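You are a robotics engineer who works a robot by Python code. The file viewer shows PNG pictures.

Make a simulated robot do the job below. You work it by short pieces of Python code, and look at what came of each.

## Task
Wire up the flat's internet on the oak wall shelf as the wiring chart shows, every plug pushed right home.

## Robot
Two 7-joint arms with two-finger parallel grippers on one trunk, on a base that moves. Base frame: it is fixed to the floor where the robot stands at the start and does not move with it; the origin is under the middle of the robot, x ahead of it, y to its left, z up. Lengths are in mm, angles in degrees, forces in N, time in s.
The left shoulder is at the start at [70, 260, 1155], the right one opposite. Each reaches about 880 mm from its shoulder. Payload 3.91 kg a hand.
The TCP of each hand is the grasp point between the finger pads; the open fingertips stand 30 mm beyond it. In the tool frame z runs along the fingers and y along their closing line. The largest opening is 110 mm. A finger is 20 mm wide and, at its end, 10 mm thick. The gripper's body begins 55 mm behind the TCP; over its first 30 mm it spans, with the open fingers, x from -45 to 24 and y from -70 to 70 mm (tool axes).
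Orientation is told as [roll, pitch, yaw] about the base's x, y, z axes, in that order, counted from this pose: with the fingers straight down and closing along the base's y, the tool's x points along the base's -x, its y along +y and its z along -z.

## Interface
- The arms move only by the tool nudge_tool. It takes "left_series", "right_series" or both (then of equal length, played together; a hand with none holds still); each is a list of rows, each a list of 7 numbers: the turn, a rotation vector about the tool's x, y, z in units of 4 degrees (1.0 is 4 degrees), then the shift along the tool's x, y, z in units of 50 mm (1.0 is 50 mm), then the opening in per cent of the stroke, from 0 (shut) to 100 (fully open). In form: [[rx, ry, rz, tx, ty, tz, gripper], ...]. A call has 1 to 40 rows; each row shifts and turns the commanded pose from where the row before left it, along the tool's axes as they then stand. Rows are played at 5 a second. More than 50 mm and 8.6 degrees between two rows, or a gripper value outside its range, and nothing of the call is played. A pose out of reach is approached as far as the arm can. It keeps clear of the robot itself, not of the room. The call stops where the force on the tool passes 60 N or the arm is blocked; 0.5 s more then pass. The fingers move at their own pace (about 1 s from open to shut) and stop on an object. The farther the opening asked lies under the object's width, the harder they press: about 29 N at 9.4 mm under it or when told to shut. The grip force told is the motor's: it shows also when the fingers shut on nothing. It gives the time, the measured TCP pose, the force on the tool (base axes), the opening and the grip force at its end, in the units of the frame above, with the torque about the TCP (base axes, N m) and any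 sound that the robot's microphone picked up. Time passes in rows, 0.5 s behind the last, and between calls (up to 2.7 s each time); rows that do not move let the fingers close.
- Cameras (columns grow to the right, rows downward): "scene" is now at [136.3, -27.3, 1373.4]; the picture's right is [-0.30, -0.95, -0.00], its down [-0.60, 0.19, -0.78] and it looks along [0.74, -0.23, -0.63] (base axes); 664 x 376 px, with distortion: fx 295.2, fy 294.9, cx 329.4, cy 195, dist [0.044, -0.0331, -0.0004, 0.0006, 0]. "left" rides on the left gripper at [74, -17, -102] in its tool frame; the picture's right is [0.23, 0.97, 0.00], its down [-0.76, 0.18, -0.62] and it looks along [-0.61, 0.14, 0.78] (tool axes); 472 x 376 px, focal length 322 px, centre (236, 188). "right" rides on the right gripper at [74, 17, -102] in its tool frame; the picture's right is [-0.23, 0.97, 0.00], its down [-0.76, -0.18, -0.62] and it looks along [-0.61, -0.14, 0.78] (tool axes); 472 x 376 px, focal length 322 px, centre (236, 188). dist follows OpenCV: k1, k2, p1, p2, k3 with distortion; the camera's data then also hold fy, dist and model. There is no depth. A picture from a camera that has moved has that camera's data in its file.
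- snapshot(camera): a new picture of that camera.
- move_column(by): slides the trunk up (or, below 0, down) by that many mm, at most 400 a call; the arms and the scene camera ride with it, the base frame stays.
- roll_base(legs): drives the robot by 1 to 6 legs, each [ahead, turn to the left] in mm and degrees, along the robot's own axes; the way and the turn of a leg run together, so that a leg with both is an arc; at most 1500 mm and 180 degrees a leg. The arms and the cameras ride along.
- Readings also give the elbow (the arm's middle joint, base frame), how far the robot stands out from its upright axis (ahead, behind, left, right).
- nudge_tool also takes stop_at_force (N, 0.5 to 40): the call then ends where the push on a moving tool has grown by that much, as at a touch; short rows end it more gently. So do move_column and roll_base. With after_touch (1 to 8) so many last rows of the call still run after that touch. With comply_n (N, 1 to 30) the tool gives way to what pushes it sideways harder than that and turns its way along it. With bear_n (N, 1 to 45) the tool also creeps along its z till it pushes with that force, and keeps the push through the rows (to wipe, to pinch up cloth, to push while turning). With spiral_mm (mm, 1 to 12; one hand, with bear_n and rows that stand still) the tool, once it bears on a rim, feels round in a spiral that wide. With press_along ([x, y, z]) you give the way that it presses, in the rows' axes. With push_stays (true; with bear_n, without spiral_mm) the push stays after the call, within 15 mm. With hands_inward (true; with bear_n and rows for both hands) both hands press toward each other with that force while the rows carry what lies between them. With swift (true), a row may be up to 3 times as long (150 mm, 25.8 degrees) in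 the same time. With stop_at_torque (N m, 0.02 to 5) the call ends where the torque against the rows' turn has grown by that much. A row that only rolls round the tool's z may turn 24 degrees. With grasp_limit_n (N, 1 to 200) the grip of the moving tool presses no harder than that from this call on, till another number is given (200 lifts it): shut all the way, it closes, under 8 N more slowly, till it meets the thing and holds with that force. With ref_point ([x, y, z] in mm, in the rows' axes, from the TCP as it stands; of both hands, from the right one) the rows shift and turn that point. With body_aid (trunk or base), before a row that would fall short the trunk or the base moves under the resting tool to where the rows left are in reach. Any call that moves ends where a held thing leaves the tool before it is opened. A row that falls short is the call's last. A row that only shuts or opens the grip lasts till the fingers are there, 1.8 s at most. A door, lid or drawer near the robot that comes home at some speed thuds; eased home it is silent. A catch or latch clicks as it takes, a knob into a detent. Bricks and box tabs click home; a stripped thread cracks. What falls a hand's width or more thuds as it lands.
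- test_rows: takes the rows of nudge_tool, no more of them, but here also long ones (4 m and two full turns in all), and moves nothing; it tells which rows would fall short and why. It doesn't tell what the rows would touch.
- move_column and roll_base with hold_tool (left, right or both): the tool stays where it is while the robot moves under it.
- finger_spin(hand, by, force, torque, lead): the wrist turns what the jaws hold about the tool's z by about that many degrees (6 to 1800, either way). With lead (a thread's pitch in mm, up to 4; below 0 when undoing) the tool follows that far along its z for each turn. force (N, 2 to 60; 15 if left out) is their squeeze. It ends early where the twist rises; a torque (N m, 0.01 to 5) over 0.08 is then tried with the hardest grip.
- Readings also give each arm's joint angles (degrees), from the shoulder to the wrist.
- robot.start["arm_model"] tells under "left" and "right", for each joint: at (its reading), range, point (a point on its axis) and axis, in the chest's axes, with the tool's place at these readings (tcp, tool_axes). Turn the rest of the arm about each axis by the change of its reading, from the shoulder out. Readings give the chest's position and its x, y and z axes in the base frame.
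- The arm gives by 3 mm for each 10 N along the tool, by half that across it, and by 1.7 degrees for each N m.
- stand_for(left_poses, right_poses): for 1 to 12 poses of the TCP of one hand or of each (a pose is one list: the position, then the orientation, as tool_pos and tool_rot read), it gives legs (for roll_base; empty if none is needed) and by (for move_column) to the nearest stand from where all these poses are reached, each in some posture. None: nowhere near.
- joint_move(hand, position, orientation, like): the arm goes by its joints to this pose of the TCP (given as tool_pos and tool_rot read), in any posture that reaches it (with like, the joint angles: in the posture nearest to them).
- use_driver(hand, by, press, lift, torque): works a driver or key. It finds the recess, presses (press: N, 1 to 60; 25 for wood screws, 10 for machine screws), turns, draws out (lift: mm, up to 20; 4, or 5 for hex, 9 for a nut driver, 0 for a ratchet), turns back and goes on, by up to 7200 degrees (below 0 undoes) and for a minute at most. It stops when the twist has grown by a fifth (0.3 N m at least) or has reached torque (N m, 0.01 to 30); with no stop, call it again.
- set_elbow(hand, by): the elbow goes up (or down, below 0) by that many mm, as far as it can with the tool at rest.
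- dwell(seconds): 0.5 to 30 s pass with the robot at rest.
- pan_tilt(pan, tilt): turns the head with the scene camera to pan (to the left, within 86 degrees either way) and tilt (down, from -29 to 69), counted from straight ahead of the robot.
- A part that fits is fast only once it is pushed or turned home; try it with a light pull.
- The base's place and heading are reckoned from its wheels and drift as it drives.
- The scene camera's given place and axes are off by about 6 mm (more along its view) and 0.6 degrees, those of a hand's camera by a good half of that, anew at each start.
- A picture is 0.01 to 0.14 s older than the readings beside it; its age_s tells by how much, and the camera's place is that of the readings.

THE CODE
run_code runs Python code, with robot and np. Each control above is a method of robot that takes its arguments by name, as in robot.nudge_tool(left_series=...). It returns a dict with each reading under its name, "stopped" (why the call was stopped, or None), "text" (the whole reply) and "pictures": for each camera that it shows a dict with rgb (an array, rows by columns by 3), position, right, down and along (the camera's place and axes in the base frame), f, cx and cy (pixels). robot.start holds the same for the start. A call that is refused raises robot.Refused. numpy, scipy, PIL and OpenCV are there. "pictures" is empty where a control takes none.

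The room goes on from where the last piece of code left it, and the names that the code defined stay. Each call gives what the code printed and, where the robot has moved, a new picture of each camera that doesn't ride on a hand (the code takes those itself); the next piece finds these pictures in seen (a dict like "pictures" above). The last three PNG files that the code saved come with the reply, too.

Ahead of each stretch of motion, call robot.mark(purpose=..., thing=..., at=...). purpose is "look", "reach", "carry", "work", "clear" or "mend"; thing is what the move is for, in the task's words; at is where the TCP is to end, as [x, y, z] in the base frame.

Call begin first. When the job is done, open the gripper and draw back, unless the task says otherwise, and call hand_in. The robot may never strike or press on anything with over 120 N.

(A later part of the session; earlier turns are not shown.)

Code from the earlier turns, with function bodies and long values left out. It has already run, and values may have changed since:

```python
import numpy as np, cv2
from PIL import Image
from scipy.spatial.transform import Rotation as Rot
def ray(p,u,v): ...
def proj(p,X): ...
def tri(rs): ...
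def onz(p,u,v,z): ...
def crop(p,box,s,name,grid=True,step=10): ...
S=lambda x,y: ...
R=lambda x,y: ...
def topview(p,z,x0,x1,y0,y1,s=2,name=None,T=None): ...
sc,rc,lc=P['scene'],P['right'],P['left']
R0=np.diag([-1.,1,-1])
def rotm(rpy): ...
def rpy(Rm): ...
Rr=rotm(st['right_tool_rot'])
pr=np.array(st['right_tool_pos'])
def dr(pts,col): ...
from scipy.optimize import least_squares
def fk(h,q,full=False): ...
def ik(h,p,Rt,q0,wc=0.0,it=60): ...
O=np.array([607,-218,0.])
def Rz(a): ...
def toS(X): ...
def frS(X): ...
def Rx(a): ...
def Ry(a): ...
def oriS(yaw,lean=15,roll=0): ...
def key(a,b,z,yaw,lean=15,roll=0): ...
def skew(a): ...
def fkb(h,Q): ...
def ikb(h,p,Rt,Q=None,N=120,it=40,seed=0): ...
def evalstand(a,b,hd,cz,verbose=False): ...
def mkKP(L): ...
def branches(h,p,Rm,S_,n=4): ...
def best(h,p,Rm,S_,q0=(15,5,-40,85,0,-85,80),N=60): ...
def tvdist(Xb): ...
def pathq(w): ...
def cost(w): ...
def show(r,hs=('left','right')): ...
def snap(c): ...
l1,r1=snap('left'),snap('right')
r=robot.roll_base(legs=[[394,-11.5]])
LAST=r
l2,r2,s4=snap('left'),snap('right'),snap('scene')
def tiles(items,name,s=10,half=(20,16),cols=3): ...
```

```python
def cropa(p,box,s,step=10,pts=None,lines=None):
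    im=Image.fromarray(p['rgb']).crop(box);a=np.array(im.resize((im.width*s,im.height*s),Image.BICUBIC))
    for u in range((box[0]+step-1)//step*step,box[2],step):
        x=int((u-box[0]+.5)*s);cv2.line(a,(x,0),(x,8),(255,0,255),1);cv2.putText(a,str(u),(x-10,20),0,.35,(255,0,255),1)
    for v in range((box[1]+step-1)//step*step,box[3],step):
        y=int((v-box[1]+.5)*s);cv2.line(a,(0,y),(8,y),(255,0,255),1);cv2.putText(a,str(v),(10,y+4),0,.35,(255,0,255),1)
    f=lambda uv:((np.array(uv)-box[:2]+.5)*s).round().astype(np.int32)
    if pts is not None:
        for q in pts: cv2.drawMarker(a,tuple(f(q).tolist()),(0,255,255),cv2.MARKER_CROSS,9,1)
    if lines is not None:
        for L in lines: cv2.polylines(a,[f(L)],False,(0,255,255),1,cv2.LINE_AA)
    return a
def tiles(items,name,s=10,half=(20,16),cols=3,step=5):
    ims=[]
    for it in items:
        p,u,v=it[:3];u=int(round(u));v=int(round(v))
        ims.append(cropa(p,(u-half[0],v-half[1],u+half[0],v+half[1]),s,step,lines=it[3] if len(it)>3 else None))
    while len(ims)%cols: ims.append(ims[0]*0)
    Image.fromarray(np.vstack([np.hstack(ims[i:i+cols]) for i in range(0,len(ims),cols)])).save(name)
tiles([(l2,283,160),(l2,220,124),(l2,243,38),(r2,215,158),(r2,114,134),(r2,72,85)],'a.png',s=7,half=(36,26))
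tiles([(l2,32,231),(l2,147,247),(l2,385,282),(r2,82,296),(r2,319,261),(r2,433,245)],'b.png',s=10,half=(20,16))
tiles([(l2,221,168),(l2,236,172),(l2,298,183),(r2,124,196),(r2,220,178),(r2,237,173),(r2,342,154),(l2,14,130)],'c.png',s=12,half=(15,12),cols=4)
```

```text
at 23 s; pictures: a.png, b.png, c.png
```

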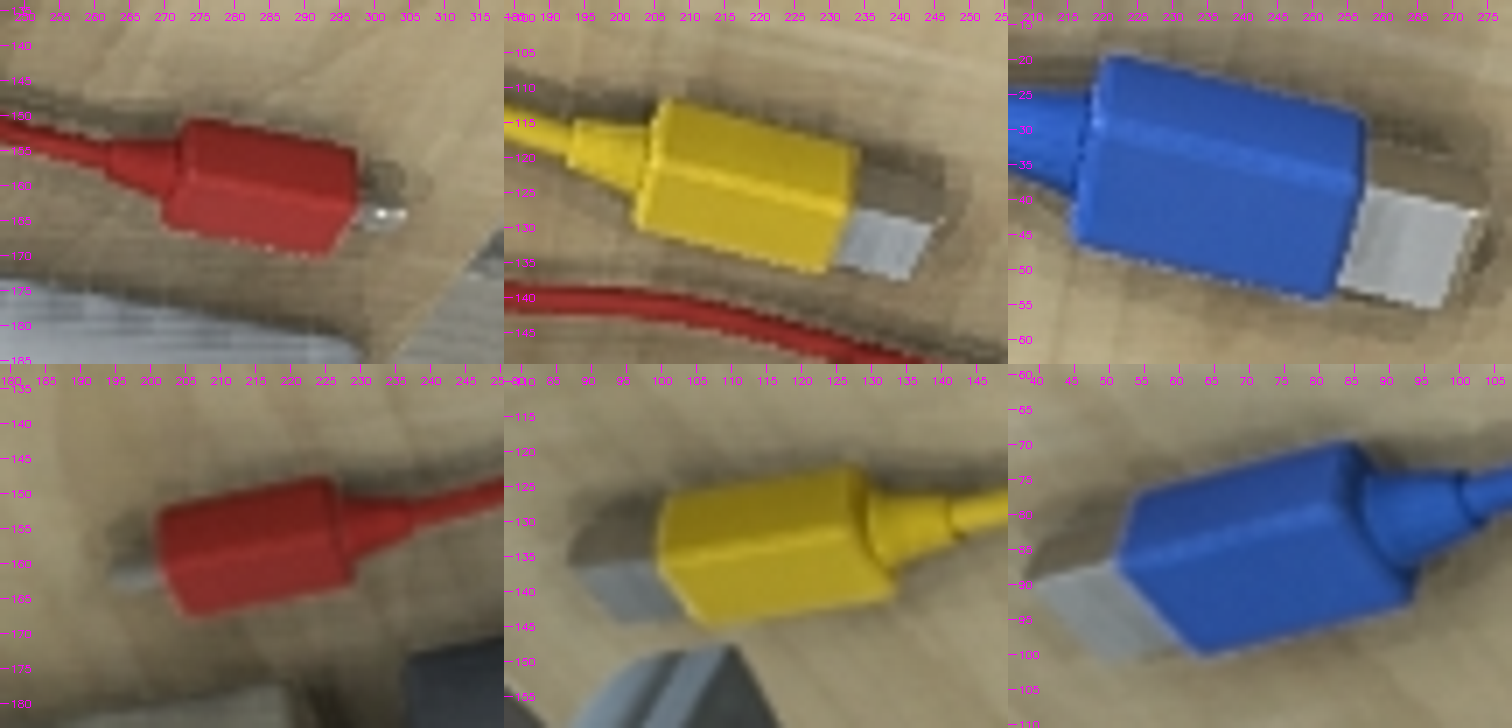

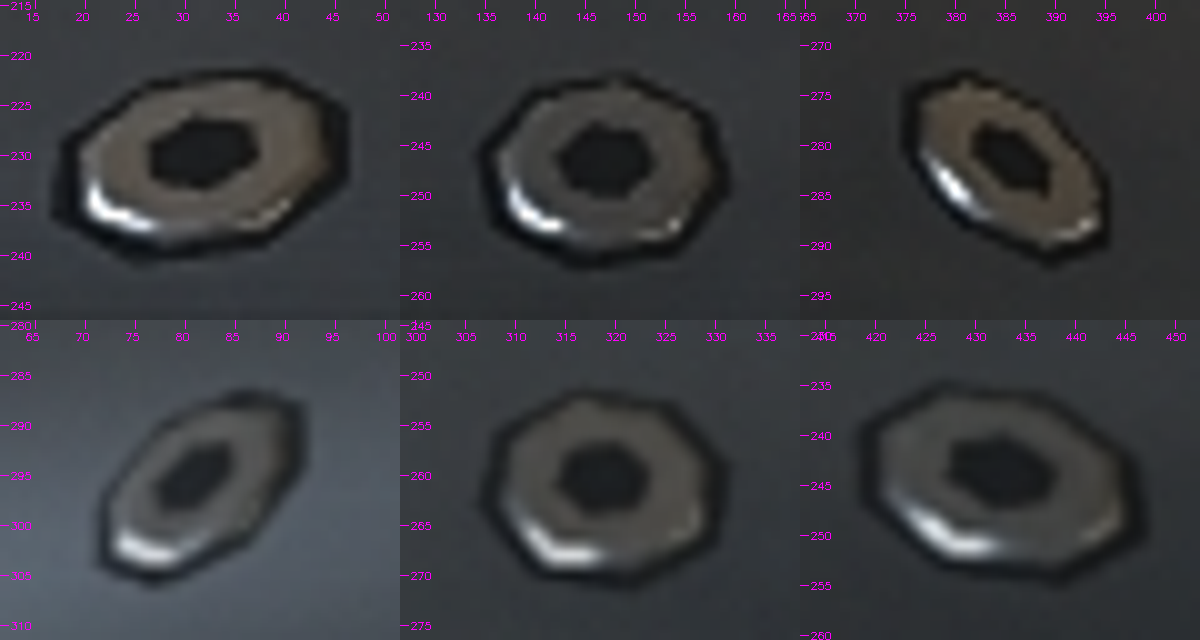

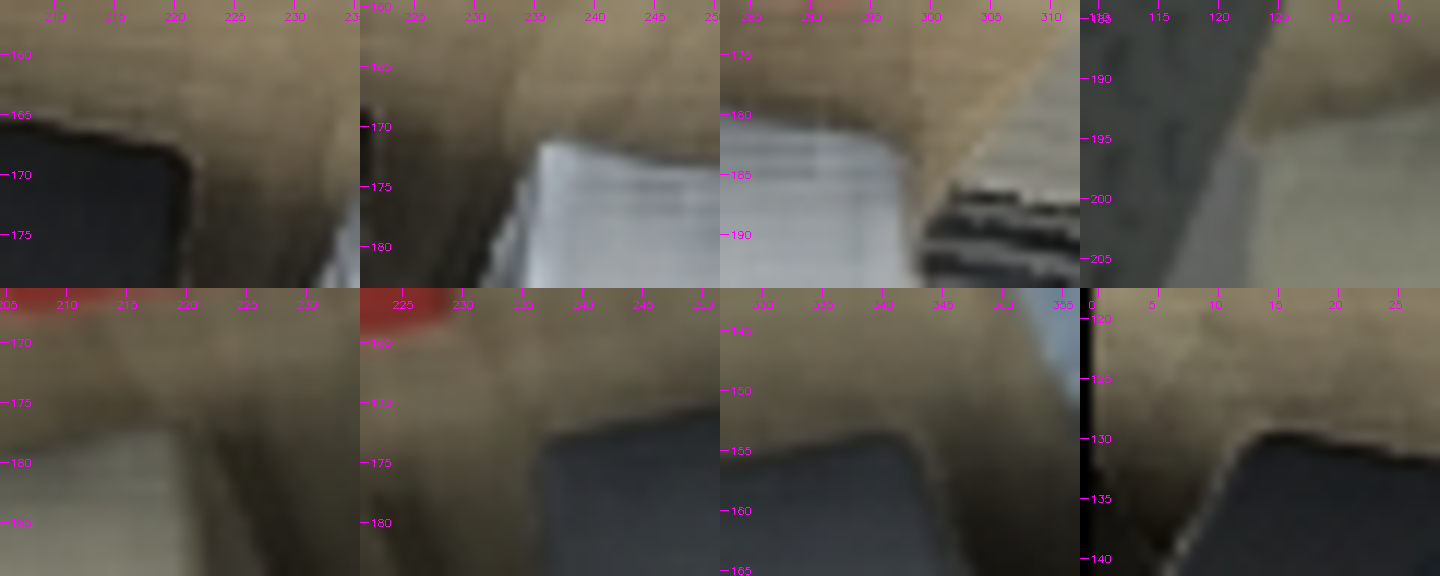

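```python
PICS={}
def addpic(name,p,cam,old=False):
    p['cam']=cam;p['old']=old;PICS[name]=p
rc['tp']=pr;rc['tr']=Rr
addpic('sc',sc,'scene',True);addpic('rc',rc,'right',True);addpic('l2',l2,'left');addpic('r2',r2,'right');addpic('s4',s4,'scene')
OBS=[] # pic, landmark, u, v, sigma
def ob(pic,d,sg=0.4):
    for k,(u,v) in d.items(): OBS.append((pic,k,u,v,sg))
ob('l2',dict(PC=(139.3,182.0),WAN=(191.4,191.0),FIB=(267.3,204.3)),.3)
ob('l2',dict(b_rouL=(221.5,168.3),b_fibR=(235.5,171),b_fibL=(298,182.2),b_rouR=(12.8,129)),.8)
ob('r2',dict(V5=(145.2,217.5),V12=(194.8,208.6),RP=(266.4,196.0),RL=(322,186.3),TV=(456.5,162.4)),.3)
ob('r2',dict(b_supR=(123.3,195),b_supL=(220,177),b_recR=(236,173),b_recL=(343,153.2)),.8)
ob('sc',dict(V12=S(973,240),V5=S(1063,230),RL=S(755,265),RP=S(848,254),PW=S(632,279),TV=S(541,290),PC=S(449,299),WAN=S(354,311),FIB=S(206,327)),.4)
ob('rc',dict(V12=R(460,433),V5=R(399,438),RL=R(609,419),RP=R(546,425),PW=R(692,411),TV=R(753,405)),.5)
FING={'left':[((1,-1),(119.2,88.8)),((-1,-1),(118.8,129.5)),((1,1),(357.7,139.8)),((-1,1),(340,172.5))],
'right':[((1,-1),(110.2,147)),((-1,-1),(127.8,178.5)),((1,1),(347.3,96.3)),((-1,1),(347.3,135.3))]}
FW={'left':109.7,'right':110.}
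SCR={'left':[(-2,(31.8,229.8)),(-1,(147,246.5)),(1,(385.5,281.5))],'right':[(-1,(81,295.3)),(1,(318.8,260.2)),(2,(432.6,243.7))]}
def camR(p): 
    M=np.stack([p['right'],p['down'],p['along']],1);U,_,Vt=np.linalg.svd(M);return U@Vt
CAMT={}
for h,ps in (('left',[l1,l2]),('right',[r1,r2,rc])):
    CAMT[h]=(np.mean([p['tr'].T@(p['position']-p['tp']) for p in ps],0),Rot.from_matrix([p['tr'].T@camR(p) for p in ps]).mean().as_matrix())
    print(h,[p['tr'].T@(p['position']-p['tp']) for p in ps])
def corr(p,c,odo=None):
    M=camR(p);pos=np.array(p['position'])+M@c[:3];M=M@Rot.from_rotvec(np.radians(c[3:])).as_matrix()
    if odo is not None and p.get('old'): Z=Rz(odo[2]);pos=Z@pos+[odo[0],odo[1],0];M=Z@M
    q=dict(p);q.update(position=pos,right=M[:,0],down=M[:,1],along=M[:,2]);return q
def toolcam(h,c):
    t,M=CAMT[h];return corr(dict(position=t,right=M[:,0],down=M[:,1],along=M[:,2],f=322.,cx=236.,cy=188.),c)
EXTRA=[]
def BA(verbose=True):
    global CAL,LM,ZS,FACE,ODO
    names=sorted({o[1] for o in OBS});X0={}
    for n in names:
        rs_=[ray(PICS[o[0]],o[2],o[3]) for o in OBS if o[1]==n]
        o_,d_=rs_[0];X0[n]=LM[n] if 'LM' in globals() and n in LM else (tri(rs_)[0] if len(rs_)>1 else o_+d_*(815-o_[2])/d_[2])
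    x0=np.r_[np.zeros(18),np.zeros(3),[808,-6.7,242],[24,-62,28,46],[10,30],np.concatenate([X0[n] for n in names])]
    def res(x,split=False):
        C=dict(left=x[:6],right=x[6:12],scene=x[12:18]);odo=x[18:21];zs,th,af=x[21:24];xs,zz,y1,y2=x[24:28];hw,zt=x[28:30]
        L=dict(zip(names,x[30:].reshape(-1,3)));out=[];lab=[]
        cp={k:corr(p,C[p['cam']],odo) for k,p in PICS.items()}
        for pic,n,u,v,sg in OBS: out+=list((proj(cp[pic],L[n])[0]-[u,v])/sg);lab+=[(pic,n)]*2
        for h in ('left','right'):
            tc=toolcam(h,C[h])
            for (sx,sy),uv in FING[h]: out+=list((proj(tc,np.array([sx*hw,sy*FW[h]/2,zt]))[0]-uv)/.7);lab+=[(h,'fing')]*2
            for k,uv in SCR[h]: out+=list((proj(tc,np.array([xs,np.sign(k)*(y1 if abs(k)==1 else y2),zz]))[0]-uv)/.7);lab+=[(h,'scr')]*2
            out+=list(C[h]/[2.5,2.5,3,.35,.35,.35]);lab+=[(h,'prior')]*6
        out+=list(C['scene']/[4,4,7,.5,.5,.5])+list(odo/[5,5,.5])+[(hw-10)/.4,(zt-30)/.4,(xs-24)/1.5];lab+=[('x','prior')]*12
        nv=np.array([np.cos(np.radians(th)),np.sin(np.radians(th)),0])
        for n in names:
            if n.startswith('b_') or n.isupper(): out.append(((L[n]-O)@nv-af)/.5);lab.append((n,'face'))
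            if n.startswith('b_') or n.startswith('s_'): out.append((L[n][2]-zs)/.5);lab.append((n,'z'))
        for f in EXTRA: e=f(L,zs,nv,af);out+=list(e);lab+=[('extra','')]*len(e)
        return (np.array(out),lab) if split else np.array(out)
    o=least_squares(res,x0,loss='soft_l1',f_scale=2,x_scale='jac');x=o.x
    CAL=dict(left=x[:6],right=x[6:12],scene=x[12:18]);ODO=x[18:21];ZS=x[21];FACE=x[22:24];LM=dict(zip(names,x[30:].reshape(-1,3)))
    sd=np.sqrt(np.diag(np.linalg.pinv(o.jac.T@o.jac)))
    if verbose:
        with np.printoptions(precision=2):
            print('cal',CAL,'odo',ODO,'zs,face',x[21:24],sd[21:24],'scr',x[24:30])
            for i,n in enumerate(names): print(n,LM[n],toS(LM[n]),sd[30+3*i:33+3*i])
        r_,lab=res(x,True);print('rms',np.sqrt((r_**2).mean()),[(lab[i],round(r_[i],1)) for i in np.argsort(-np.abs(r_))[:8]])
BA()
```

```text
left [array([  74.9,  -19.2, -101. ]), array([  73.9,  -19.3, -103.3])]
right [array([  74.7,   16.1, -102.9]), array([  74.5,   15.9, -102.4]), array([  74.6,   16.2, -103.4])]
cal {'left': array([-0.37,  2.28,  0.65, -0.17,  0.14,  0.14]), 'right': array([ 4.08, -1.25,  0.58, -0.03,  0.43,  0.08]), 'scene': array([-0.57,  1.57,  7.12, -0.45, -0.31, -0.17])} odo [-3.31 -0.28 -0.27] zs,face [800.74  -6.32 240.41] [1.38 0.22 1.82] scr [ 23.17 -62.61  24.76  45.12   9.78  29.98]
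FIB [874.52  13.58 838.12] [238.68 261.21 838.12] [2.25 0.91 1.35]
PC [ 858.92 -127.44  838.21] [239.64 119.34 838.21] [1.94 0.72 1.28]
PW [ 846.5  -239.57  837.55] [240.38   6.52 837.55] [1.87 1.04 1.69]
RL [ 837.94 -317.03  837.67] [240.92 -71.41 837.67] [1.86 0.72 1.19]
RP [ 831.33 -376.82  837.49] [ 241.33 -131.56  837.49] [1.87 0.88 1.2 ]
TV [ 852.64 -183.27  837.67] [239.91  63.16 837.67] [1.89 0.9  1.23]
V12 [ 822.32 -458.4   837.32] [ 241.89 -213.64  837.32] [1.91 1.27 1.23]
V5 [ 815.65 -517.92  837.37] [ 242.22 -273.53  837.37] [1.94 1.65 1.27]
WAN [865.04 -71.95 838.05] [239.24 175.16 838.05] [2.05 0.66 1.3 ]
b_fibL [878.62  50.89 800.69] [238.39 298.74 800.69] [2.32 1.48 1.45]
b_fibR [870.2  -25.83 800.8 ] [238.98 221.57 800.8 ] [2.13 1.18 1.44]
b_recL [ 841.35 -285.93  800.71] [240.67 -40.13 800.71] [1.89 1.1  1.42]
b_recR [ 827.8  -407.65  800.61] [ 241.42 -162.59  800.61] [1.89 1.37 1.43]
b_rouL [868.35 -42.45 800.78] [239.08 204.84 800.78] [2.1  1.14 1.44]
b_rouR [ 843.43 -267.32  800.75] [240.57 -21.4  800.75] [1.81 1.5  1.43]
b_supL [ 825.79 -427.07  800.81] [ 241.69 -182.12  800.81] [1.9  1.45 1.43]
b_supR [ 812.24 -549.    800.73] [ 242.46 -304.8   800.73] [1.99 2.18 1.43]
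rms 0.35067422955764005 [(('right', 'prior'), np.float64(1.6)), (('right', 'prior'), np.float64(1.2)), (('right', 'fing'), np.float64(1.0)), (('x', 'prior'), np.float64(1.0)), (('left', 'prior'), np.float64(0.9)), (('x', 'prior'), np.float64(-0.9)), (('rc', 'RP'), np.float64(-0.7)), (('rc', 'TV'), np.float64(0.7))]
at 23 s; pictures: none, as the robot has not moved
```

```python
from scipy.spatial import ConvexHull
def C_(p): return corr(p,CAL[p['cam']],ODO)
def like(rgb,col):
    f=rgb.astype(float)+4;r_,g,b=f[...,0],f[...,1],f[...,2];s_=r_+g+b
    if col=='red': x=((r_-g)/s_-.05)/(.38-.05)
    if col=='blue': x=((b-r_)/s_+.12)/(.38+.12)
    if col=='green': x=((g-r_)/s_+.03)/(.28+.03)
    if col=='yellow': x=(((r_+g)/2-b)/s_-.12)/(.37-.12)
    return np.clip((x-.5)*1.6+.5,0,1)
def bodyv(L,W,H,c=1.0):
    v=[]
    for sx in(1,-1):
        for sy in(1,-1):
            for sz in(1,-1):
                for k in range(3):
                    d=np.array([L/2-c,W/2-c,H/2-c]);d[k]+=c;v.append(d*[sx,sy,sz])
    return np.array(v)
def ring(x,r_,n=14): a=np.arange(n)*2*np.pi/n;return np.c_[np.full(n,x),r_*np.cos(a),r_*np.sin(a)]
DIM={'rj':dict(L=24,W=16,H=14,Lr=9,r1=5,r2=3.3),'dc':dict(L=24,W=14,H=14,Lr=9,r1=4.5,r2=2.6)}
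KIND=dict(red='dc',green='dc',yellow='rj',blue='rj')
def parts(D): return [bodyv(D['L'],D['W'],D['H']),np.vstack([ring(-D['L']/2,D['r1']),ring(-D['L']/2-D['Lr'],D['r2'])])]
def hull2(uv): return uv[ConvexHull(uv).vertices]
def sdist(uv,G):
    eq=ConvexHull(uv).equations;return (G@eq[:,:2].T+eq[:,2]).max(1)
def plugres(cp,col,c,Rm,D,G,val,sig=.55):
    d=np.min([sdist(proj(cp,c+v@Rm.T),G) for v in parts(D)],0)
    return 1/(1+np.exp(np.clip(d/sig,-30,30)))-val
def roi(cp,col,c,Rm,D,m=6,mask=None):
    uv=proj(cp,c+np.vstack(parts(D))@Rm.T);h_,w_=cp['rgb'].shape[:2]
    u0,v0=np.maximum(uv.min(0)-m,0).astype(int);u1,v1=np.minimum(uv.max(0)+m,[w_-1,h_-1]).astype(int)
    U,V=np.meshgrid(np.arange(u0,u1+1),np.arange(v0,v1+1));G=np.c_[U.ravel(),V.ravel()].astype(float)
    k=sdist(uv,G)<m
    if mask is not None: k&=mask[V.ravel(),U.ravel()]
    return G[k],like(cp['rgb'],col)[V.ravel(),U.ravel()][k]
def outl(cp,c,Rm,D): return [np.vstack([h_:=hull2(proj(cp,c+v@Rm.T)),h_[:1]]) for v in parts(D)]
def fitplug(ps,col,c0,yaw0,fitdim=False,fitz=False,masks=None):
    D=dict(DIM[KIND[col]]);cps=[C_(p) for p in ps];ks=list(D)
    x=np.r_[c0[:2],yaw0,0,[D[k] for k in ks]]
    def un(x):
        Dd=dict(zip(ks,x[4:])) if fitdim else D
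        return np.array([x[0],x[1],ZS+Dd['H']/2+(x[3] if fitz else 0)]),Rz(x[2]),Dd
    for sig,m in ((2,14),(1,8),(.55,5)):
        rois=[roi(cp,col,*un(x),m=m,mask=None if masks is None else masks[i]) for i,cp in enumerate(cps)];xp=x.copy()
        f=lambda x:np.concatenate([plugres(cp,col,*un(x),*ro,sig) for cp,ro in zip(cps,rois)]+[(x-xp)*np.r_[.01,.01,.01,.01,np.full(6,.05 if sig<1 else 20)]])
        o=least_squares(f,x,diff_step=None,loss='soft_l1',f_scale=.3);x=o.x
    return un(x)+(x[2],np.sqrt((o.fun**2).mean()))
PL={};its=[]
for nm,p,col,uv,yw in [('redL',l2,'red',(284,160),84),('yelL',l2,'yellow',(218,124),84),('bluL',l2,'blue',(236,37),84),('redR',r2,'red',(214,157),-96),('yelR',r2,'yellow',(116,133),-96),('bluR',r2,'blue',(72,85),-96)]:
    c0=onz(C_(p),*uv,ZS+7);c,Rm,D,yaw,e=fitplug([p],col,c0,yw,fitdim=True);PL[nm]=(c,yaw)
    print(nm,c,toS(c),round(yaw,1),{k:round(float(v),1) for k,v in D.items()},round(e,3));its.append((p,*uv,outl(C_(p),c,Rm,D)))
tiles(its,'a.png',s=7,half=(36,26))
```

```text
redL [831.6  22.2 806.5] [195.  264.7 806.5] 83.8 {'L': 26.6, 'W': 14.7, 'H': 11.6, 'Lr': 15.0, 'r1': 5.2, 'r2': 1.6} 0.096
yelL [790.1 -50.5 805.5] [162.3 187.7 805.5] 79.7 {'L': 26.0, 'W': 16.6, 'H': 9.6, 'Lr': 14.2, 'r1': 5.6, 'r2': 1.9} 0.07
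bluL [697.1 -42.6 808. ] [ 69.  184.7 808. ] 84.3 {'L': 27.3, 'W': 12.8, 'H': 14.6, 'Lr': 12.2, 'r1': 5.3, 'r2': 2.4} 0.069
redR [ 782.4 -416.3  806.3] [ 197.3 -176.5  806.3] -95.6 {'L': 26.4, 'W': 14.5, 'H': 11.1, 'Lr': 14.7, 'r1': 5.4, 'r2': 1.4} 0.078
yelR [ 711.  -484.3  806.2] [ 134.4 -252.3  806.2] -100.0 {'L': 26.2, 'W': 14.0, 'H': 11.0, 'Lr': 14.5, 'r1': 5.2, 'r2': 1.7} 0.051
bluR [ 652.1 -480.8  806.9] [  75.5 -255.8  806.9] -95.7 {'L': 27.1, 'W': 14.2, 'H': 12.3, 'Lr': 13.6, 'r1': 5.7, 'r2': 2.1} 0.048
at 23 s; pictures: a.png
```

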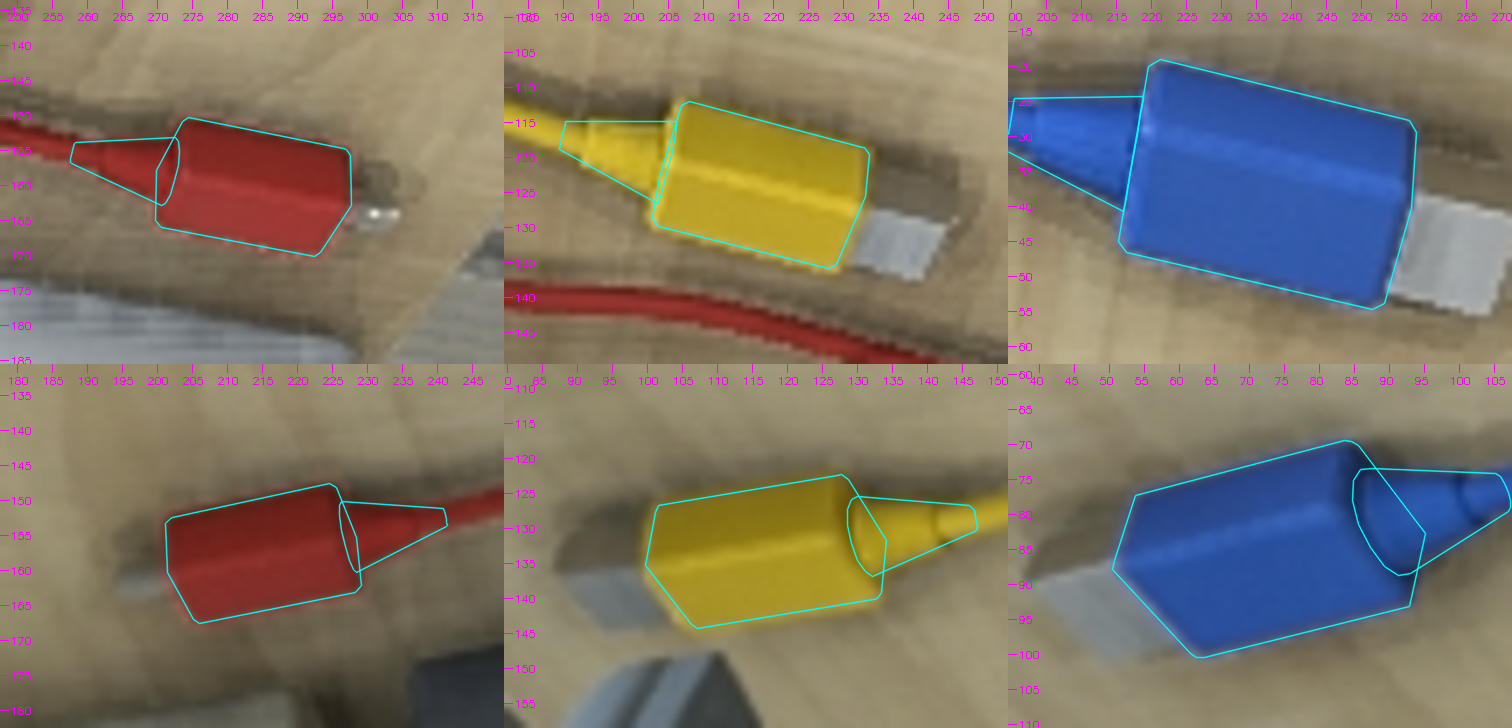

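```python
for h,uv in (('left',(2,196)),('right',(463,208))):
    o_,d_=ray(toolcam(h,CAL[h]),*uv);print(h,o_+d_*(22.5-o_[0])/d_[0])
cs=C_(sc)
for nm,uv in [('supFR',S(1130,128)),('supFL',S(935,145)),('recFL',S(705,178)),('rouFR',S(680,198)),('fibFL',S(112,232))]:
    o_,d_=ray(cs,*uv); n=Rz(FACE[0])[:,0]; print(nm,o_+d_*(FACE[1]-(o_-O)@n)/(d_@n))
TH=FACE[0];AF=FACE[1]
DIM['rj'].update(L=26.5,W=14,H=12,Lr=14,r1=5.4,r2=1.9);DIM['dc'].update(L=26.5,W=14,H=12,Lr=14.5,r1=5.3,r2=1.5)
def pose(a,b,z,yaw,lean=10,roll=0):
    "fingertip centre at shelf coords (z above the shelf top) -> TCP pose in base frame"
    Rm=Rz(TH)@oriS(yaw,lean,roll);return frS([a,b,ZS+z])-30*Rm[:,2],Rm
def cur(h): return np.array(LAST[h+'_tool_pos'],float),rotm(LAST[h+'_tool_rot'])
def tipS(h):
    p,Rm=cur(h);return toS(p+30*Rm[:,2])-[0,0,ZS]
def row(P0,P1,g):
    return list(np.degrees(Rot.from_matrix(P0[1].T@P1[1]).as_rotvec())/4)+list(P0[1].T@(P1[0]-P0[0])/50)+[float(np.clip(g/110*100,0,100))]
def rowsof(P0,Ps,gs):
    out=[]
    for P1,g in zip(Ps,gs): out.append([float(x) for x in row(P0,P1,g)]);P0=P1
    return out
from scipy.interpolate import PchipInterpolator
def path(P0,ways,n,ts=None,ease=.6):
    "smooth path of the fingertip through way poses, n rows"
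    Ps=[P0]+list(ways);tip=np.array([p+30*Rm[:,2] for p,Rm in Ps])
    eul=np.array([Rot.from_matrix(Rm@R0.T).as_euler('xyz') for p,Rm in Ps]);eul=np.unwrap(eul,axis=0)
    if ts is None:
        d=np.maximum(np.linalg.norm(np.diff(tip,axis=0),axis=1),np.degrees(np.linalg.norm(np.diff(eul,axis=0),axis=1))*4)+1e-3;ts=np.r_[0,np.cumsum(d)]/d.sum()
    t=np.arange(1,n+1)/n;t=(1-ease)*t+ease*(3*t**2-2*t**3)
    X=PchipInterpolator(ts,np.c_[tip,eul])(t);out=[]
    for x in X:
        Rm=Rot.from_euler('xyz',x[3:]).as_matrix()@R0;out.append((x[:3]-30*Rm[:,2],Rm))
    return out
def nrows(P0,ways,ts=None,mm=38,dg=7.8):
    for n in range(2,41):
        a=np.array(rowsof(P0,path(P0,ways,n,ts),[0]*n))
        if np.linalg.norm(a[:,:3],axis=1).max()*4<dg and np.linalg.norm(a[:,3:6],axis=1).max()*50<mm: return n
    return 40
def gripseq(g0,g,n):
    if np.isscalar(g): return [g]*n
    return list(np.interp(np.arange(1,n+1)/n,g[0],g[1]))
def go(left=None,right=None,n=None,mm=38,dg=7.8,test=False,hold=0,**kw):
    "each: (ways, opening[, ts])"
    global LAST
    spec={h:s for h,s in (('left',left),('right',right)) if s is not None}
    if n is None: n=max(nrows(cur(h),s[0],s[2] if len(s)>2 else None,mm,dg) for h,s in spec.items())
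    args={}
    for h,s in spec.items():
        Ps=path(cur(h),s[0],n,s[2] if len(s)>2 else None);gs=gripseq(None,s[1],n)
        args[h+'_series']=rowsof(cur(h),Ps+[Ps[-1]]*hold,gs+[gs[-1]]*hold)
    if test: print(n,robot.test_rows(**args)['text']);return
    LAST=robot.nudge_tool(**args,**kw);show(LAST,list(spec))
    for h,s in spec.items(): print('  tip',h,tipS(h),'err',cur(h)[0]-s[0][-1][0])
    return LAST
SK={k:toS(LM[k])-[0,0,ZS] for k in LM if k.isupper()};print(SK,AF)
PS={k:(toS(c)-[0,0,ZS],y-TH) for k,(c,y) in PL.items()};print(PS)
print('base',toS(LAST['chest position']))
def longtest(**hs):
    args={h+'_series':rowsof(cur(h),Ps,[50]*len(Ps)) for h,Ps in hs.items()};print(robot.test_rows(**args)['text'])
longtest(left=[pose(179,263,45,90),pose(179,263,3,90),pose(165,230,60,70),pose(170,60,70,10),pose(195,5,34,0),pose(226,5,34,0)])
longtest(right=[pose(179,-175,45,-90),pose(179,-175,3,-90),pose(165,-190,60,-60),pose(195,-215,34,0),pose(226,-215,34,0)])
```

```text
left [ 22.5 -54.2 -54.9]
right [ 22.5  54.5 -54.7]
supFR [ 812.3 -548.4  907.7]
supFL [ 826.1 -424.   910.6]
recFL [ 841.6 -283.5  904.8]
rouFR [ 843.3 -268.7  892.8]
fibFL [878.6  50.2 909.8]
{'FIB': array([240.4, 259.6,  37.4]), 'PC': array([240.4, 117.7,  37.5]), 'PW': array([240.4,   4.9,  36.8]), 'RL': array([240.4, -73. ,  36.9]), 'RP': array([ 240.4, -133.2,   36.8]), 'TV': array([240.3,  61.6,  36.9]), 'V12': array([ 240.5, -215.3,   36.6]), 'V5': array([ 240.4, -275.1,   36.6]), 'WAN': array([240.4, 173.6,  37.3])} 240.4143883835318
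{'redL': (array([196.8, 263.4,   5.8]), np.float64(90.06784453073669)), 'yelL': (array([163.5, 186.6,   4.8]), np.float64(86.03431746175126)), 'bluL': (array([ 70.3, 184.3,   7.3]), np.float64(90.5763591614544)), 'redR': (array([ 196.1, -177.8,    5.6]), np.float64(-89.26144317043564)), 'yelR': (array([ 132.7, -253.2,    5.5]), np.float64(-93.66481807889312)), 'bluR': (array([  73.7, -256.3,    6.2]), np.float64(-89.33791255407658))}
base [-262.8  154.2 1423.9]
left hand would fall short: row 4, 5, 6 (row 4: the arm would meet the robot's body; short by 23.0 mm and 8.0 degrees; the last pose is in reach with the trunk moved by -50.0 mm; with body_aid the robot looks for a place from which the rows are in reach)
every row is in reach
at 23 s; pictures: scene
```

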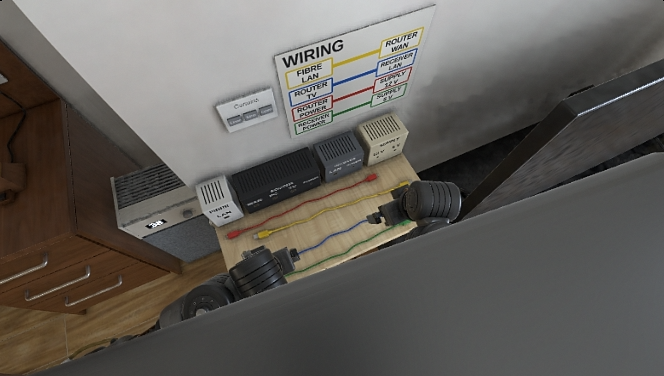

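```python
def up(Ps,dz): return [(p+[0,0,dz],Rm) for p,Rm in Ps]
def seqs(L):
  return dict(red=([pose(179,263,45,90,L),pose(179,263,3,90,L),pose(165,230,50,65,L),pose(170,100,50,15,L),pose(195,5,34,0,L),pose(226,5,34,0,L)],
   [pose(179,-175,45,-90,L),pose(179,-175,3,-90,L),pose(165,-190,50,-60,L),pose(180,-215,50,-10,L),pose(195,-215,34,0,L),pose(226,-215,34,0,L)]),
  blue=([pose(70,184,45,90,L),pose(70,184,3,90,L),pose(40,170,50,60,L),pose(130,90,60,10,L),pose(195,62,34,0,L),pose(226,62,34,0,L)],
   [pose(74,-256,45,-90,L),pose(74,-256,3,-90,L),pose(40,-230,50,-60,L),pose(130,-130,60,-10,L),pose(190,-110,45,0,L),pose(190,-110,45,0,L)]),
  yel=([pose(163,186,45,86,L),pose(163,186,3,86,L),pose(60,186,50,60,L),pose(130,250,60,10,L),pose(195,260,34,0,L),pose(226,260,34,0,L),pose(150,340,100,0,L),pose(150,340,100,0,L)],
   [pose(133,-253,45,-94,L),pose(133,-253,3,-94,L),pose(30,-230,50,-70,L),pose(30,-50,60,-30,L),pose(130,60,60,0,L),pose(130,60,60,0,L),pose(195,174,34,0,L),pose(226,174,34,0,L)]))
for L in (10,16):
  for dz in (0,40,80):
    for k,(a,b) in seqs(L).items():
        t=robot.test_rows(left_series=rowsof(cur('left'),up(a,dz),[50]*9),right_series=rowsof(cur('right'),up(b,dz),[50]*9))['text']
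        print(L,dz,k,t[:230])
```

```text
10 0 red left hand would fall short: row 5, 6 (row 5: the arm would meet the robot's body; short by 25.0 mm and 4.0 degrees; the last pose is in reach with the trunk moved by -50.0 mm; with body_aid the robot looks for a place from which t
10 0 blue every row is in reach
10 0 yel right hand would fall short: row 7 (row 7: the arm would meet the robot's body; short by 31.0 mm and 0.0 degrees; another posture of the arm reaches the last pose; with body_aid the robot looks for a place from which the rows are 
10 40 red left hand would fall short: row 5, 6 (row 5: the arm would meet the robot's body; short by 82.0 mm and 12.0 degrees; the last pose is in reach with the trunk moved by -50.0 mm; with body_aid the robot looks for a place from which 
10 40 blue left hand would fall short: row 5, 6 (row 5: the arm would meet the robot's body; short by 41.0 mm and 5.0 degrees; another posture of the arm reaches the last pose; with body_aid the robot looks for a place from which the rows ar
10 40 yel right hand would fall short: row 7, 8 (row 7: the arm would meet the robot's body; short by 25.0 mm and 0.0 degrees; another posture of the arm reaches the last pose; with body_aid the robot looks for a place from which the rows a
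10 80 red left hand would fall short: row 1, 4, 5, 6 (row 1: joint 6 at its end (1 is at the shoulder); short by 23.0 mm and 13.0 degrees; another posture of the arm reaches the last pose; with body_aid the robot looks for a place from whic
10 80 blue left hand would fall short: row 1, 3, 4, 5, 6 (row 1: joint 6 at its end (1 is at the shoulder); short by 15.0 mm and 38.0 degrees; another posture of the arm reaches the last pose; with body_aid the robot looks for a place from w
10 80 yel left hand would fall short: row 1, 3, 4, 7, 8 (row 1: joint 6 at its end (1 is at the shoulder); short by 18.0 mm and 12.0 degrees; the last pose is in reach with the trunk moved by -50.0 mm; with body_aid the robot looks for a pl
16 0 red left hand would fall short: row 5, 6 (row 5: the arm would meet the robot's body; short by 12.0 mm and 2.0 degrees; the last pose is in reach with the trunk moved by -50.0 mm; with body_aid the robot looks for a place from which t
16 0 blue every row is in reach
16 0 yel every row is in reach
16 40 red left hand would fall short: row 5 (row 5: the arm would meet the robot's body; short by 23.0 mm and 4.0 degrees; another posture of the arm reaches the last pose; with body_aid the robot looks for a place from which the rows are i
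16 40 blue left hand would fall short: row 1 (row 1: joint 6 at its end (1 is at the shoulder); short by 12.0 mm and 24.0 degrees; another posture of the arm reaches the last pose; with body_aid the robot looks for a place from which the row
16 40 yel every row is in reach
16 80 red left hand would fall short: row 1, 3, 5, 6 (row 1: joint 6 at its end (1 is at the shoulder); short by 51.0 mm and 30.0 degrees; another posture of the arm reaches the last pose; with body_aid the robot looks for a place from whic
16 80 blue left hand would fall short: row 1, 2, 3, 4 (row 1: joint 6 at its end (1 is at the shoulder); short by 20.0 mm and 48.0 degrees; another posture of the arm reaches the last pose; with body_aid the robot looks for a place from whic
16 80 yel left hand would fall short: row 1, 3, 4 (row 1: joint 6 at its end (1 is at the shoulder); short by 45.0 mm and 30.0 degrees; another posture of the arm reaches the last pose; with body_aid the robot looks for a place from which t
at 23 s; pictures: scene
```

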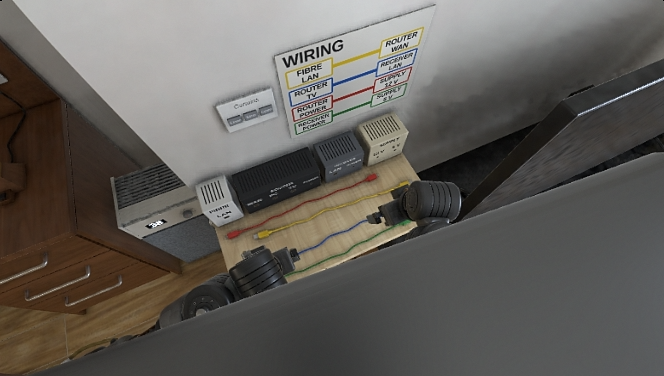

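```python
def pl(P): return P[0].round(1).tolist()+rpy(P[1]).round(1).tolist()
a,b=seqs(10)['red']
print(robot.stand_for(left_poses=[pl(x) for x in a],right_poses=[pl(x) for x in b])['text'])
def shift(Ps,dz,turn):
    c=np.array(LAST['chest position'])*[1,1,0];Z=Rz(-turn)
    return [(Z@(p-c)+c+[0,0,dz],Z@Rm) for p,Rm in Ps]
for L,dz,turn in [(10,0,-3),(10,0,-6),(10,20,-6),(10,0,-9),(14,0,-3),(14,15,-3),(20,0,0),(20,15,0),(24,0,0)]:
    a,b=seqs(L)['red']
    t=robot.test_rows(left_series=rowsof(cur('left'),shift(a,dz,turn),[50]*9),right_series=rowsof(cur('right'),shift(b,dz,turn),[50]*9))['text']
    print(L,dz,turn,t[:130])
for L in (10,16,20):
    print(L,best('left',*key(226,5,835,0,L),(-263,154,-4.9,1424)),best('right',*key(226,174,835,0,L),(-263,154,-4.9,1424)))
```

```text
legs: [[0.0, -15.0]]
by: -100.0
10 0 -3 every row is in reach
10 0 -6 every row is in reach
10 20 -6 every row is in reach
10 0 -9 every row is in reach
14 0 -3 every row is in reach
14 15 -3 every row is in reach
20 0 0 every row is in reach
20 15 0 every row is in reach
24 0 0 every row is in reach
10 (np.float64(5.277395595595035), array([ 36.4, -17.7, -52.6,  42.3, -31.6, -69.9,  88.7])) (np.float64(14.131476032120288), array([ 39.8,  -8.9, -61.8,  52.5, -56.4, -62.7, 108.4]))
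16 (np.float64(7.949126609975249), array([ 34.9, -15.1, -60.4,  48.9, -26.6, -70.4,  90.9])) (np.float64(17.328919962240573), array([ 35.4,  -5.7, -63.4,  61.5, -45.5, -68. , 101.5]))
20 (np.float64(9.457449587163115), array([ 34.7, -13.5, -66.1,  52. , -22.7, -70.4,  92.5])) (np.float64(19.35157614634526), array([ 32.8,  -3.6, -65.8,  66.5, -34.5, -70.3,  94. ]))
at 23 s; pictures: scene
```

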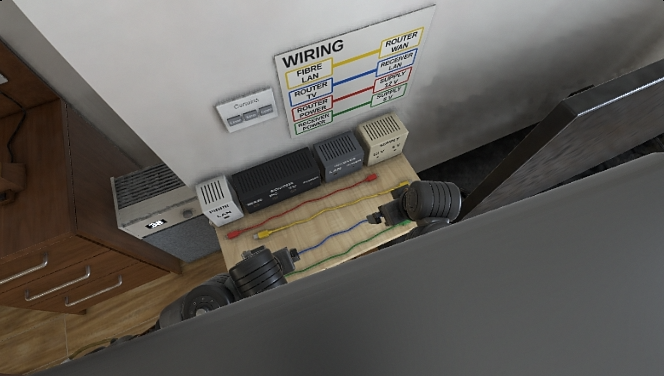

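```python
for L in (19,21,23):
  for db in (0,-10,-20,-30):
    a=[pose(179,263,45,90,L-6),pose(179,263,4,90,L),pose(165,230,45,65,L),pose(170,100,50,15,L),pose(185,5+db,40,0,L),pose(200,5+db,35,0,L),pose(230,5+db,35,0,L)]
    b=seqs(12)['red'][1];b=b+[b[-1]]
    t=robot.test_rows(left_series=rowsof(cur('left'),a,[50]*9),right_series=rowsof(cur('right'),b,[50]*9))['text']
    print(L,db,t[:130])
```

```text
19 0 every row is in reach
19 -10 left hand would fall short: row 5, 6, 7 (row 5: the arm would meet the robot's body; short by 12.0 mm and 2.0 degrees; the last po
19 -20 left hand would fall short: row 5, 6, 7 (row 5: the arm would meet the robot's body; short by 19.0 mm and 3.0 degrees; the last po
19 -30 left hand would fall short: row 5, 6, 7 (row 5: the arm would meet the robot's body; short by 31.0 mm and 4.0 degrees; the last po
21 0 every row is in reach
21 -10 left hand would fall short: row 5, 6, 7 (row 5: the arm would meet the robot's body; short by 12.0 mm and 2.0 degrees; the last po
21 -20 left hand would fall short: row 5, 6, 7 (row 5: the arm would meet the robot's body; short by 19.0 mm and 3.0 degrees; the last po
21 -30 left hand would fall short: row 5, 6, 7 (row 5: the arm would meet the robot's body; short by 31.0 mm and 4.0 degrees; the last po
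23 0 every row is in reach
23 -10 left hand would fall short: row 7 (row 7: the arm would meet the robot's body; short by 30.0 mm and 0.0 degrees; the last pose is 
23 -20 left hand would fall short: row 5, 6, 7 (row 5: the arm would meet the robot's body; short by 19.0 mm and 3.0 degrees; the last po
23 -30 left hand would fall short: row 5, 6, 7 (row 5: the arm would meet the robot's body; short by 41.0 mm and 5.0 degrees; the last po
at 23 s; pictures: scene
```

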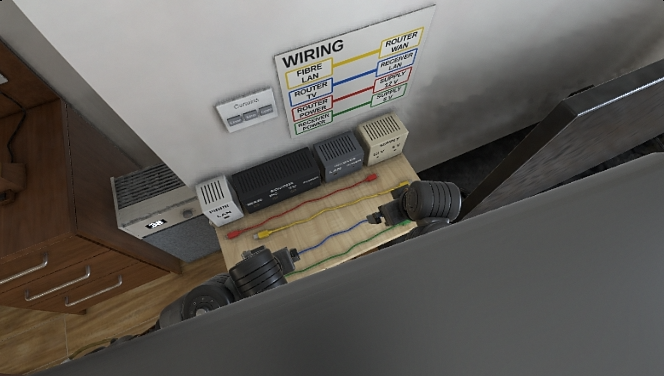

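```python
robot.mark(purpose="reach",thing="red cable's plugs",at=pose(179,263,4,90,15)[0].round().tolist())
LAST=robot.roll_base(legs=[[0,-3.2]]);show(LAST);print(LAST['robot x, y, heading'],LAST['chest position'],LAST['chest axes'])
l3,r3=snap('left'),snap('right')
for p in (l3,r3): print(p['tr'].T@(p['position']-p['tp']),p['position'])
print(snap('left')['position'],snap('right')['position'])
l3['cam']='left';r3['cam']='right'
def showlm(p,ks,name):
    cp=C_(p);its=[]
    for k in ks:
        uv=proj(cp,LM[k])[0];its.append((p,*uv,[uv+[[-.7,0],[.7,0]],uv+[[0,-.7],[0,.7]]]))
    return its
tiles(showlm(l3,['FIB','WAN','PC','TV'],0)+showlm(r3,['V5','V12','RP','RL'],0),'a.png',s=12,half=(15,12),cols=4)
Image.fromarray(np.hstack([cropa(l3,(0,0,472,290),2,40),cropa(r3,(0,0,472,290),2,40)])).save('b.png')
```

```text
t 24.3 stopped None
  left [663.5, -50.7, 943.0] [-0.2, -20.0, -9.5] F [-0.5, 0.1, 0.2] w 109.7 0.0 q [14, 19, -73, 120, -5, -102, 84]
  right [610.2, -372.2, 942.9] [-0.1, -20.2, -9.5] F [-0.8, 0.8, -0.3] w 110.0 0.0 q [-22, -1, -4, 129, 23, -87, -26]
  > stops so far: 1
[358.7, -35.4, -14.5] [363.2, -35.1, 1425.3] [[0.9682, -0.2501, -0.0001], [0.2501, 0.9682, -0.0008], [0.0003, 0.0008, 1.0]]
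[  73.   -18.9 -100.9] [ 558.7  -52.  1012.9]
[  74.    17.6 -103.7] [ 509.3 -337.3 1014.6]
[ 558.7  -52.  1012.9] [ 509.3 -337.3 1014.6]
at 24 s; pictures: scene, a.png, b.png
```

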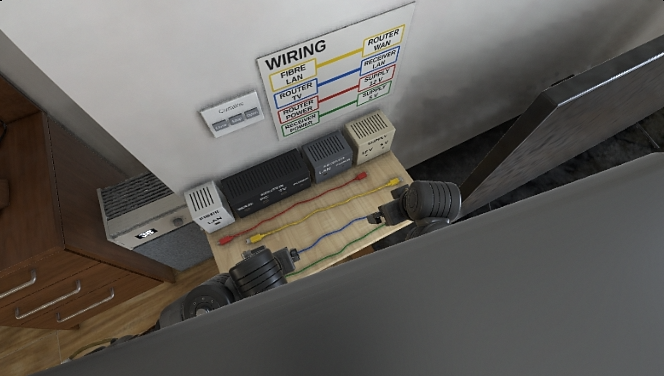

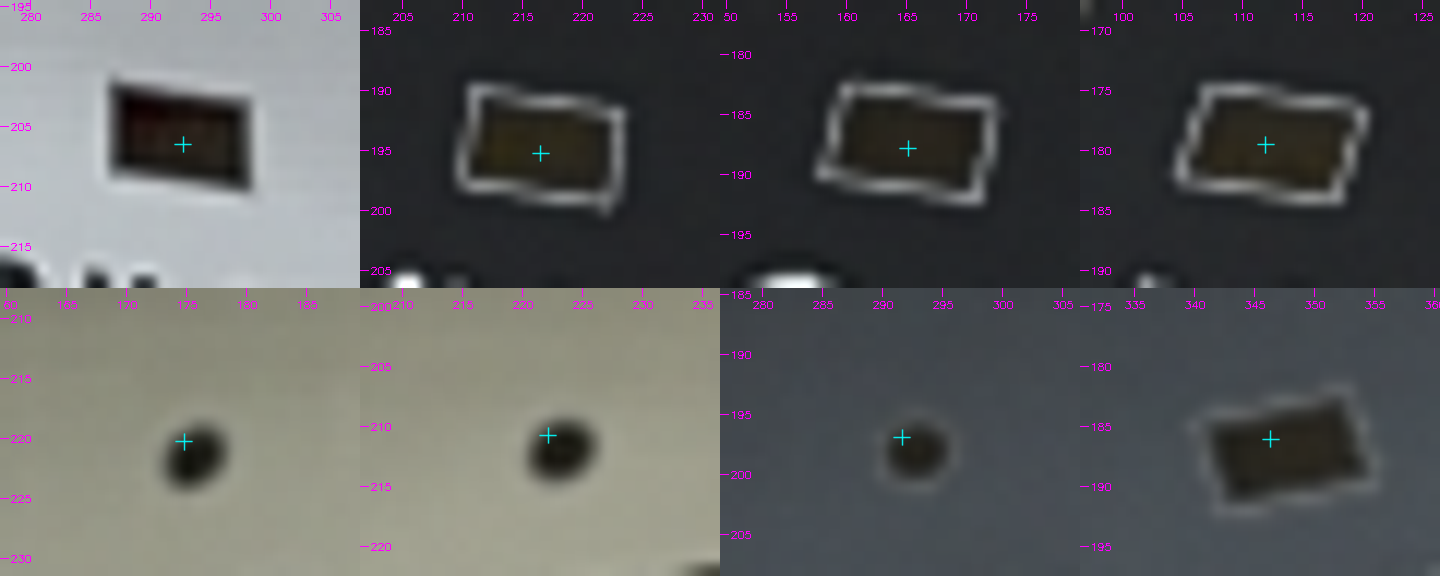

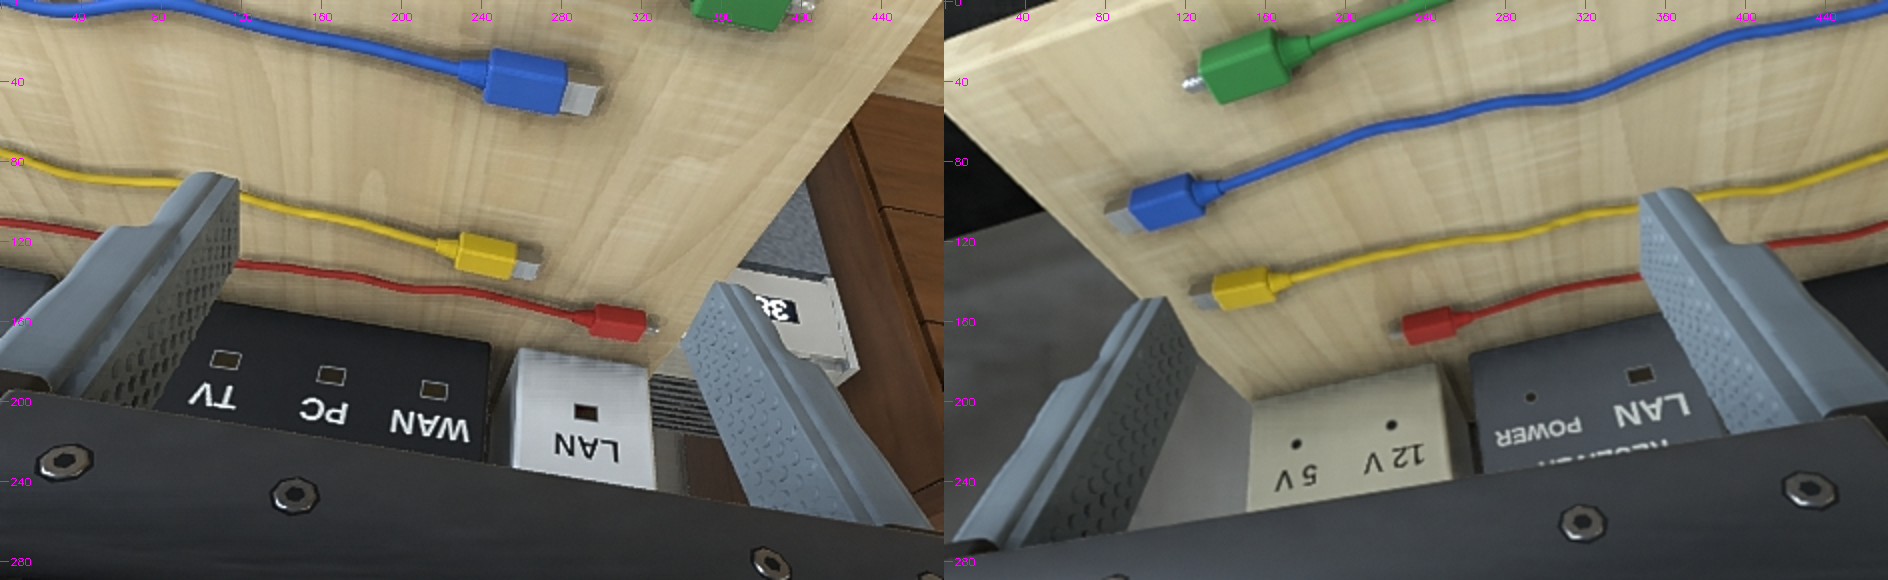

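```python
def rebase(p):
    t,M=CAMT[p['cam']];M2=p['tr']@M;p.update(position=p['tp']+p['tr']@t,right=M2[:,0],down=M2[:,1],along=M2[:,2]);return p
for p in (l2,r2,rc,l3,r3): rebase(p)
def snap(c):
    p=dict(robot.snapshot(camera=c)['pictures'][c]);p['cam']=c;p['old']=False
    if c!='scene': p['tp']=np.array(LAST[c+'_tool_pos']);p['tr']=rotm(LAST[c+'_tool_rot']);rebase(p)
    return p
addpic('l3',l3,'left');addpic('r3',r3,'right')
ob('l3',dict(FIB=(292.6,205.8),WAN=(216.6,194.7),PC=(165.2,187.4),TV=(112.5,179.3)),.4)
ob('r3',dict(V5=(175.8,221.6),V12=(223.3,212.0),RP=(292.8,198.1),RL=(347.7,186.9)),.4)
BA()
def upd():
    global TH,AF,SK
    TH=FACE[0];AF=FACE[1];SK={k:toS(LM[k])-[0,0,ZS] for k in LM if k.isupper()}
upd()
def locate(nm,ps,col,**kw):
    c,Rm,D,yaw,e=fitplug(ps,col,PL[nm][0],PL[nm][1],**kw);PL[nm]=(c,yaw);PS[nm]=(toS(c)-[0,0,ZS],yaw-TH)
    print(nm,PS[nm][0],round(PS[nm][1],1),round(e,3),{k:round(float(v),1) for k,v in D.items()} if kw.get('fitdim') else '')
    return [(p,*proj(C_(p),c)[0],outl(C_(p),c,Rm,D)) for p in ps]
for nm,ps,col in [('redL',[l2,l3],'red'),('yelL',[l2,l3],'yellow'),('bluL',[l2,l3],'blue'),('redR',[r2,r3],'red'),('yelR',[r2,r3],'yellow'),('bluR',[r2,r3],'blue')]: locate(nm,ps,col)
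PL['grnR']=(onz(C_(r3),150,33,ZS+6),-96);locate('grnR',[r3],'green')
print(AF,SK)
LEAN=15
hl=pose(AF-61,PS['redL'][0][1]-2,42,90,10);hr=pose(AF-61,PS['redR'][0][1]+2,42,-90,LEAN)
go(left=([hl],52),right=([hr],52),test=True)
```

```text
cal {'left': array([-0.38,  2.17,  0.47, -0.26,  0.16,  0.12]), 'right': array([ 4.01, -1.2 ,  0.4 , -0.01,  0.46,  0.01]), 'scene': array([-0.27,  1.79,  6.06, -0.5 , -0.24, -0.21])} odo [-1.61 -0.35 -0.2 ] zs,face [802.05  -6.23 239.06] [1.33 0.21 1.64] scr [ 23.24 -62.71  24.78  45.16   9.79  29.91]
FIB [872.78  13.45 838.83] [238.69 259.29 838.83] [2.04 0.92 1.29]
PC [ 857.47 -126.97  839.02] [238.93 118.04 839.02] [1.77 0.59 1.21]
PW [ 845.17 -239.36  838.26] [239.07   4.98 838.26] [1.69 1.04 1.68]
RL [ 836.76 -316.56  838.57] [239.21 -72.68 838.57] [1.68 0.72 1.15]
RP [ 830.25 -376.22  838.54] [ 239.3  -132.69  838.54] [1.71 0.88 1.17]
TV [ 851.07 -182.82  838.68] [238.72  61.82 838.68] [1.62 0.54 1.11]
V12 [ 821.37 -457.56  838.42] [ 239.43 -214.52  838.42] [1.76 1.27 1.21]
V5 [ 814.81 -516.91  838.51] [ 239.44 -274.23  838.51] [1.81 1.63 1.24]
WAN [863.47 -71.69 838.82] [238.81 173.64 838.82] [1.86 0.59 1.23]
b_fibL [876.79  50.53 802.01] [238.6  296.58 802.01] [2.11 1.48 1.39]
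b_fibR [868.54 -25.66 802.12] [238.79 219.95 802.12] [1.94 1.16 1.39]
b_recL [ 840.11 -285.17  802.  ] [239.09 -41.11 802.  ] [1.7  1.05 1.37]
b_recR [ 826.78 -406.56  801.91] [ 239.2  -163.23  801.91] [1.73 1.37 1.38]
b_rouL [866.73 -42.18 802.1 ] [238.8  203.33 802.1 ] [1.9  1.12 1.39]
b_rouR [ 842.3  -265.57  802.07] [239.11 -21.39 802.07] [1.67 1.19 1.38]
b_supL [ 824.81 -425.92  802.11] [ 239.36 -182.69  802.11] [1.74 1.45 1.38]
b_supR [ 811.48 -547.44  802.04] [ 239.49 -304.94  802.04] [1.85 2.17 1.39]
rms 0.6053707295241123 [(('r3', 'RL'), np.float64(2.4)), (('r3', 'RP'), np.float64(2.4)), (('r3', 'V5'), np.float64(2.1)), (('r3', 'V12'), np.float64(1.9)), (('right', 'prior'), np.float64(1.6)), (('rc', 'TV'), np.float64(1.6)), (('l3', 'PC'), np.float64(1.4)), (('l3', 'FIB'), np.float64(1.4))]
redL [194.4 262.    6. ] 90.1 0.176 
yelL [160.4 185.6   6. ] 85.7 0.154 
bluL [ 69.9 183.9   6. ] 90.4 0.195 
redR [ 194.  -177.4    6. ] -89.2 0.153 
yelR [ 131.  -252.6    6. ] -93.5 0.149 
bluR [  72.7 -256.     6. ] -89.4 0.163 
grnR [  29.4 -199.8    6. ] -89.3 0.121 
239.0552936631306 {'FIB': array([239.1, 258.9,  36.8]), 'PC': array([239.1, 117.7,  37. ]), 'PW': array([239.1,   4.6,  36.2]), 'RL': array([239.1, -73. ,  36.5]), 'RP': array([ 239.1, -133. ,   36.5]), 'TV': array([238.8,  61.5,  36.6]), 'V12': array([ 239.1, -214.9,   36.4]), 'V5': array([ 239. , -274.6,   36.5]), 'WAN': array([239.1, 173.3,  36.8])}
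16 every row is in reach
at 24 s; pictures: scene
```

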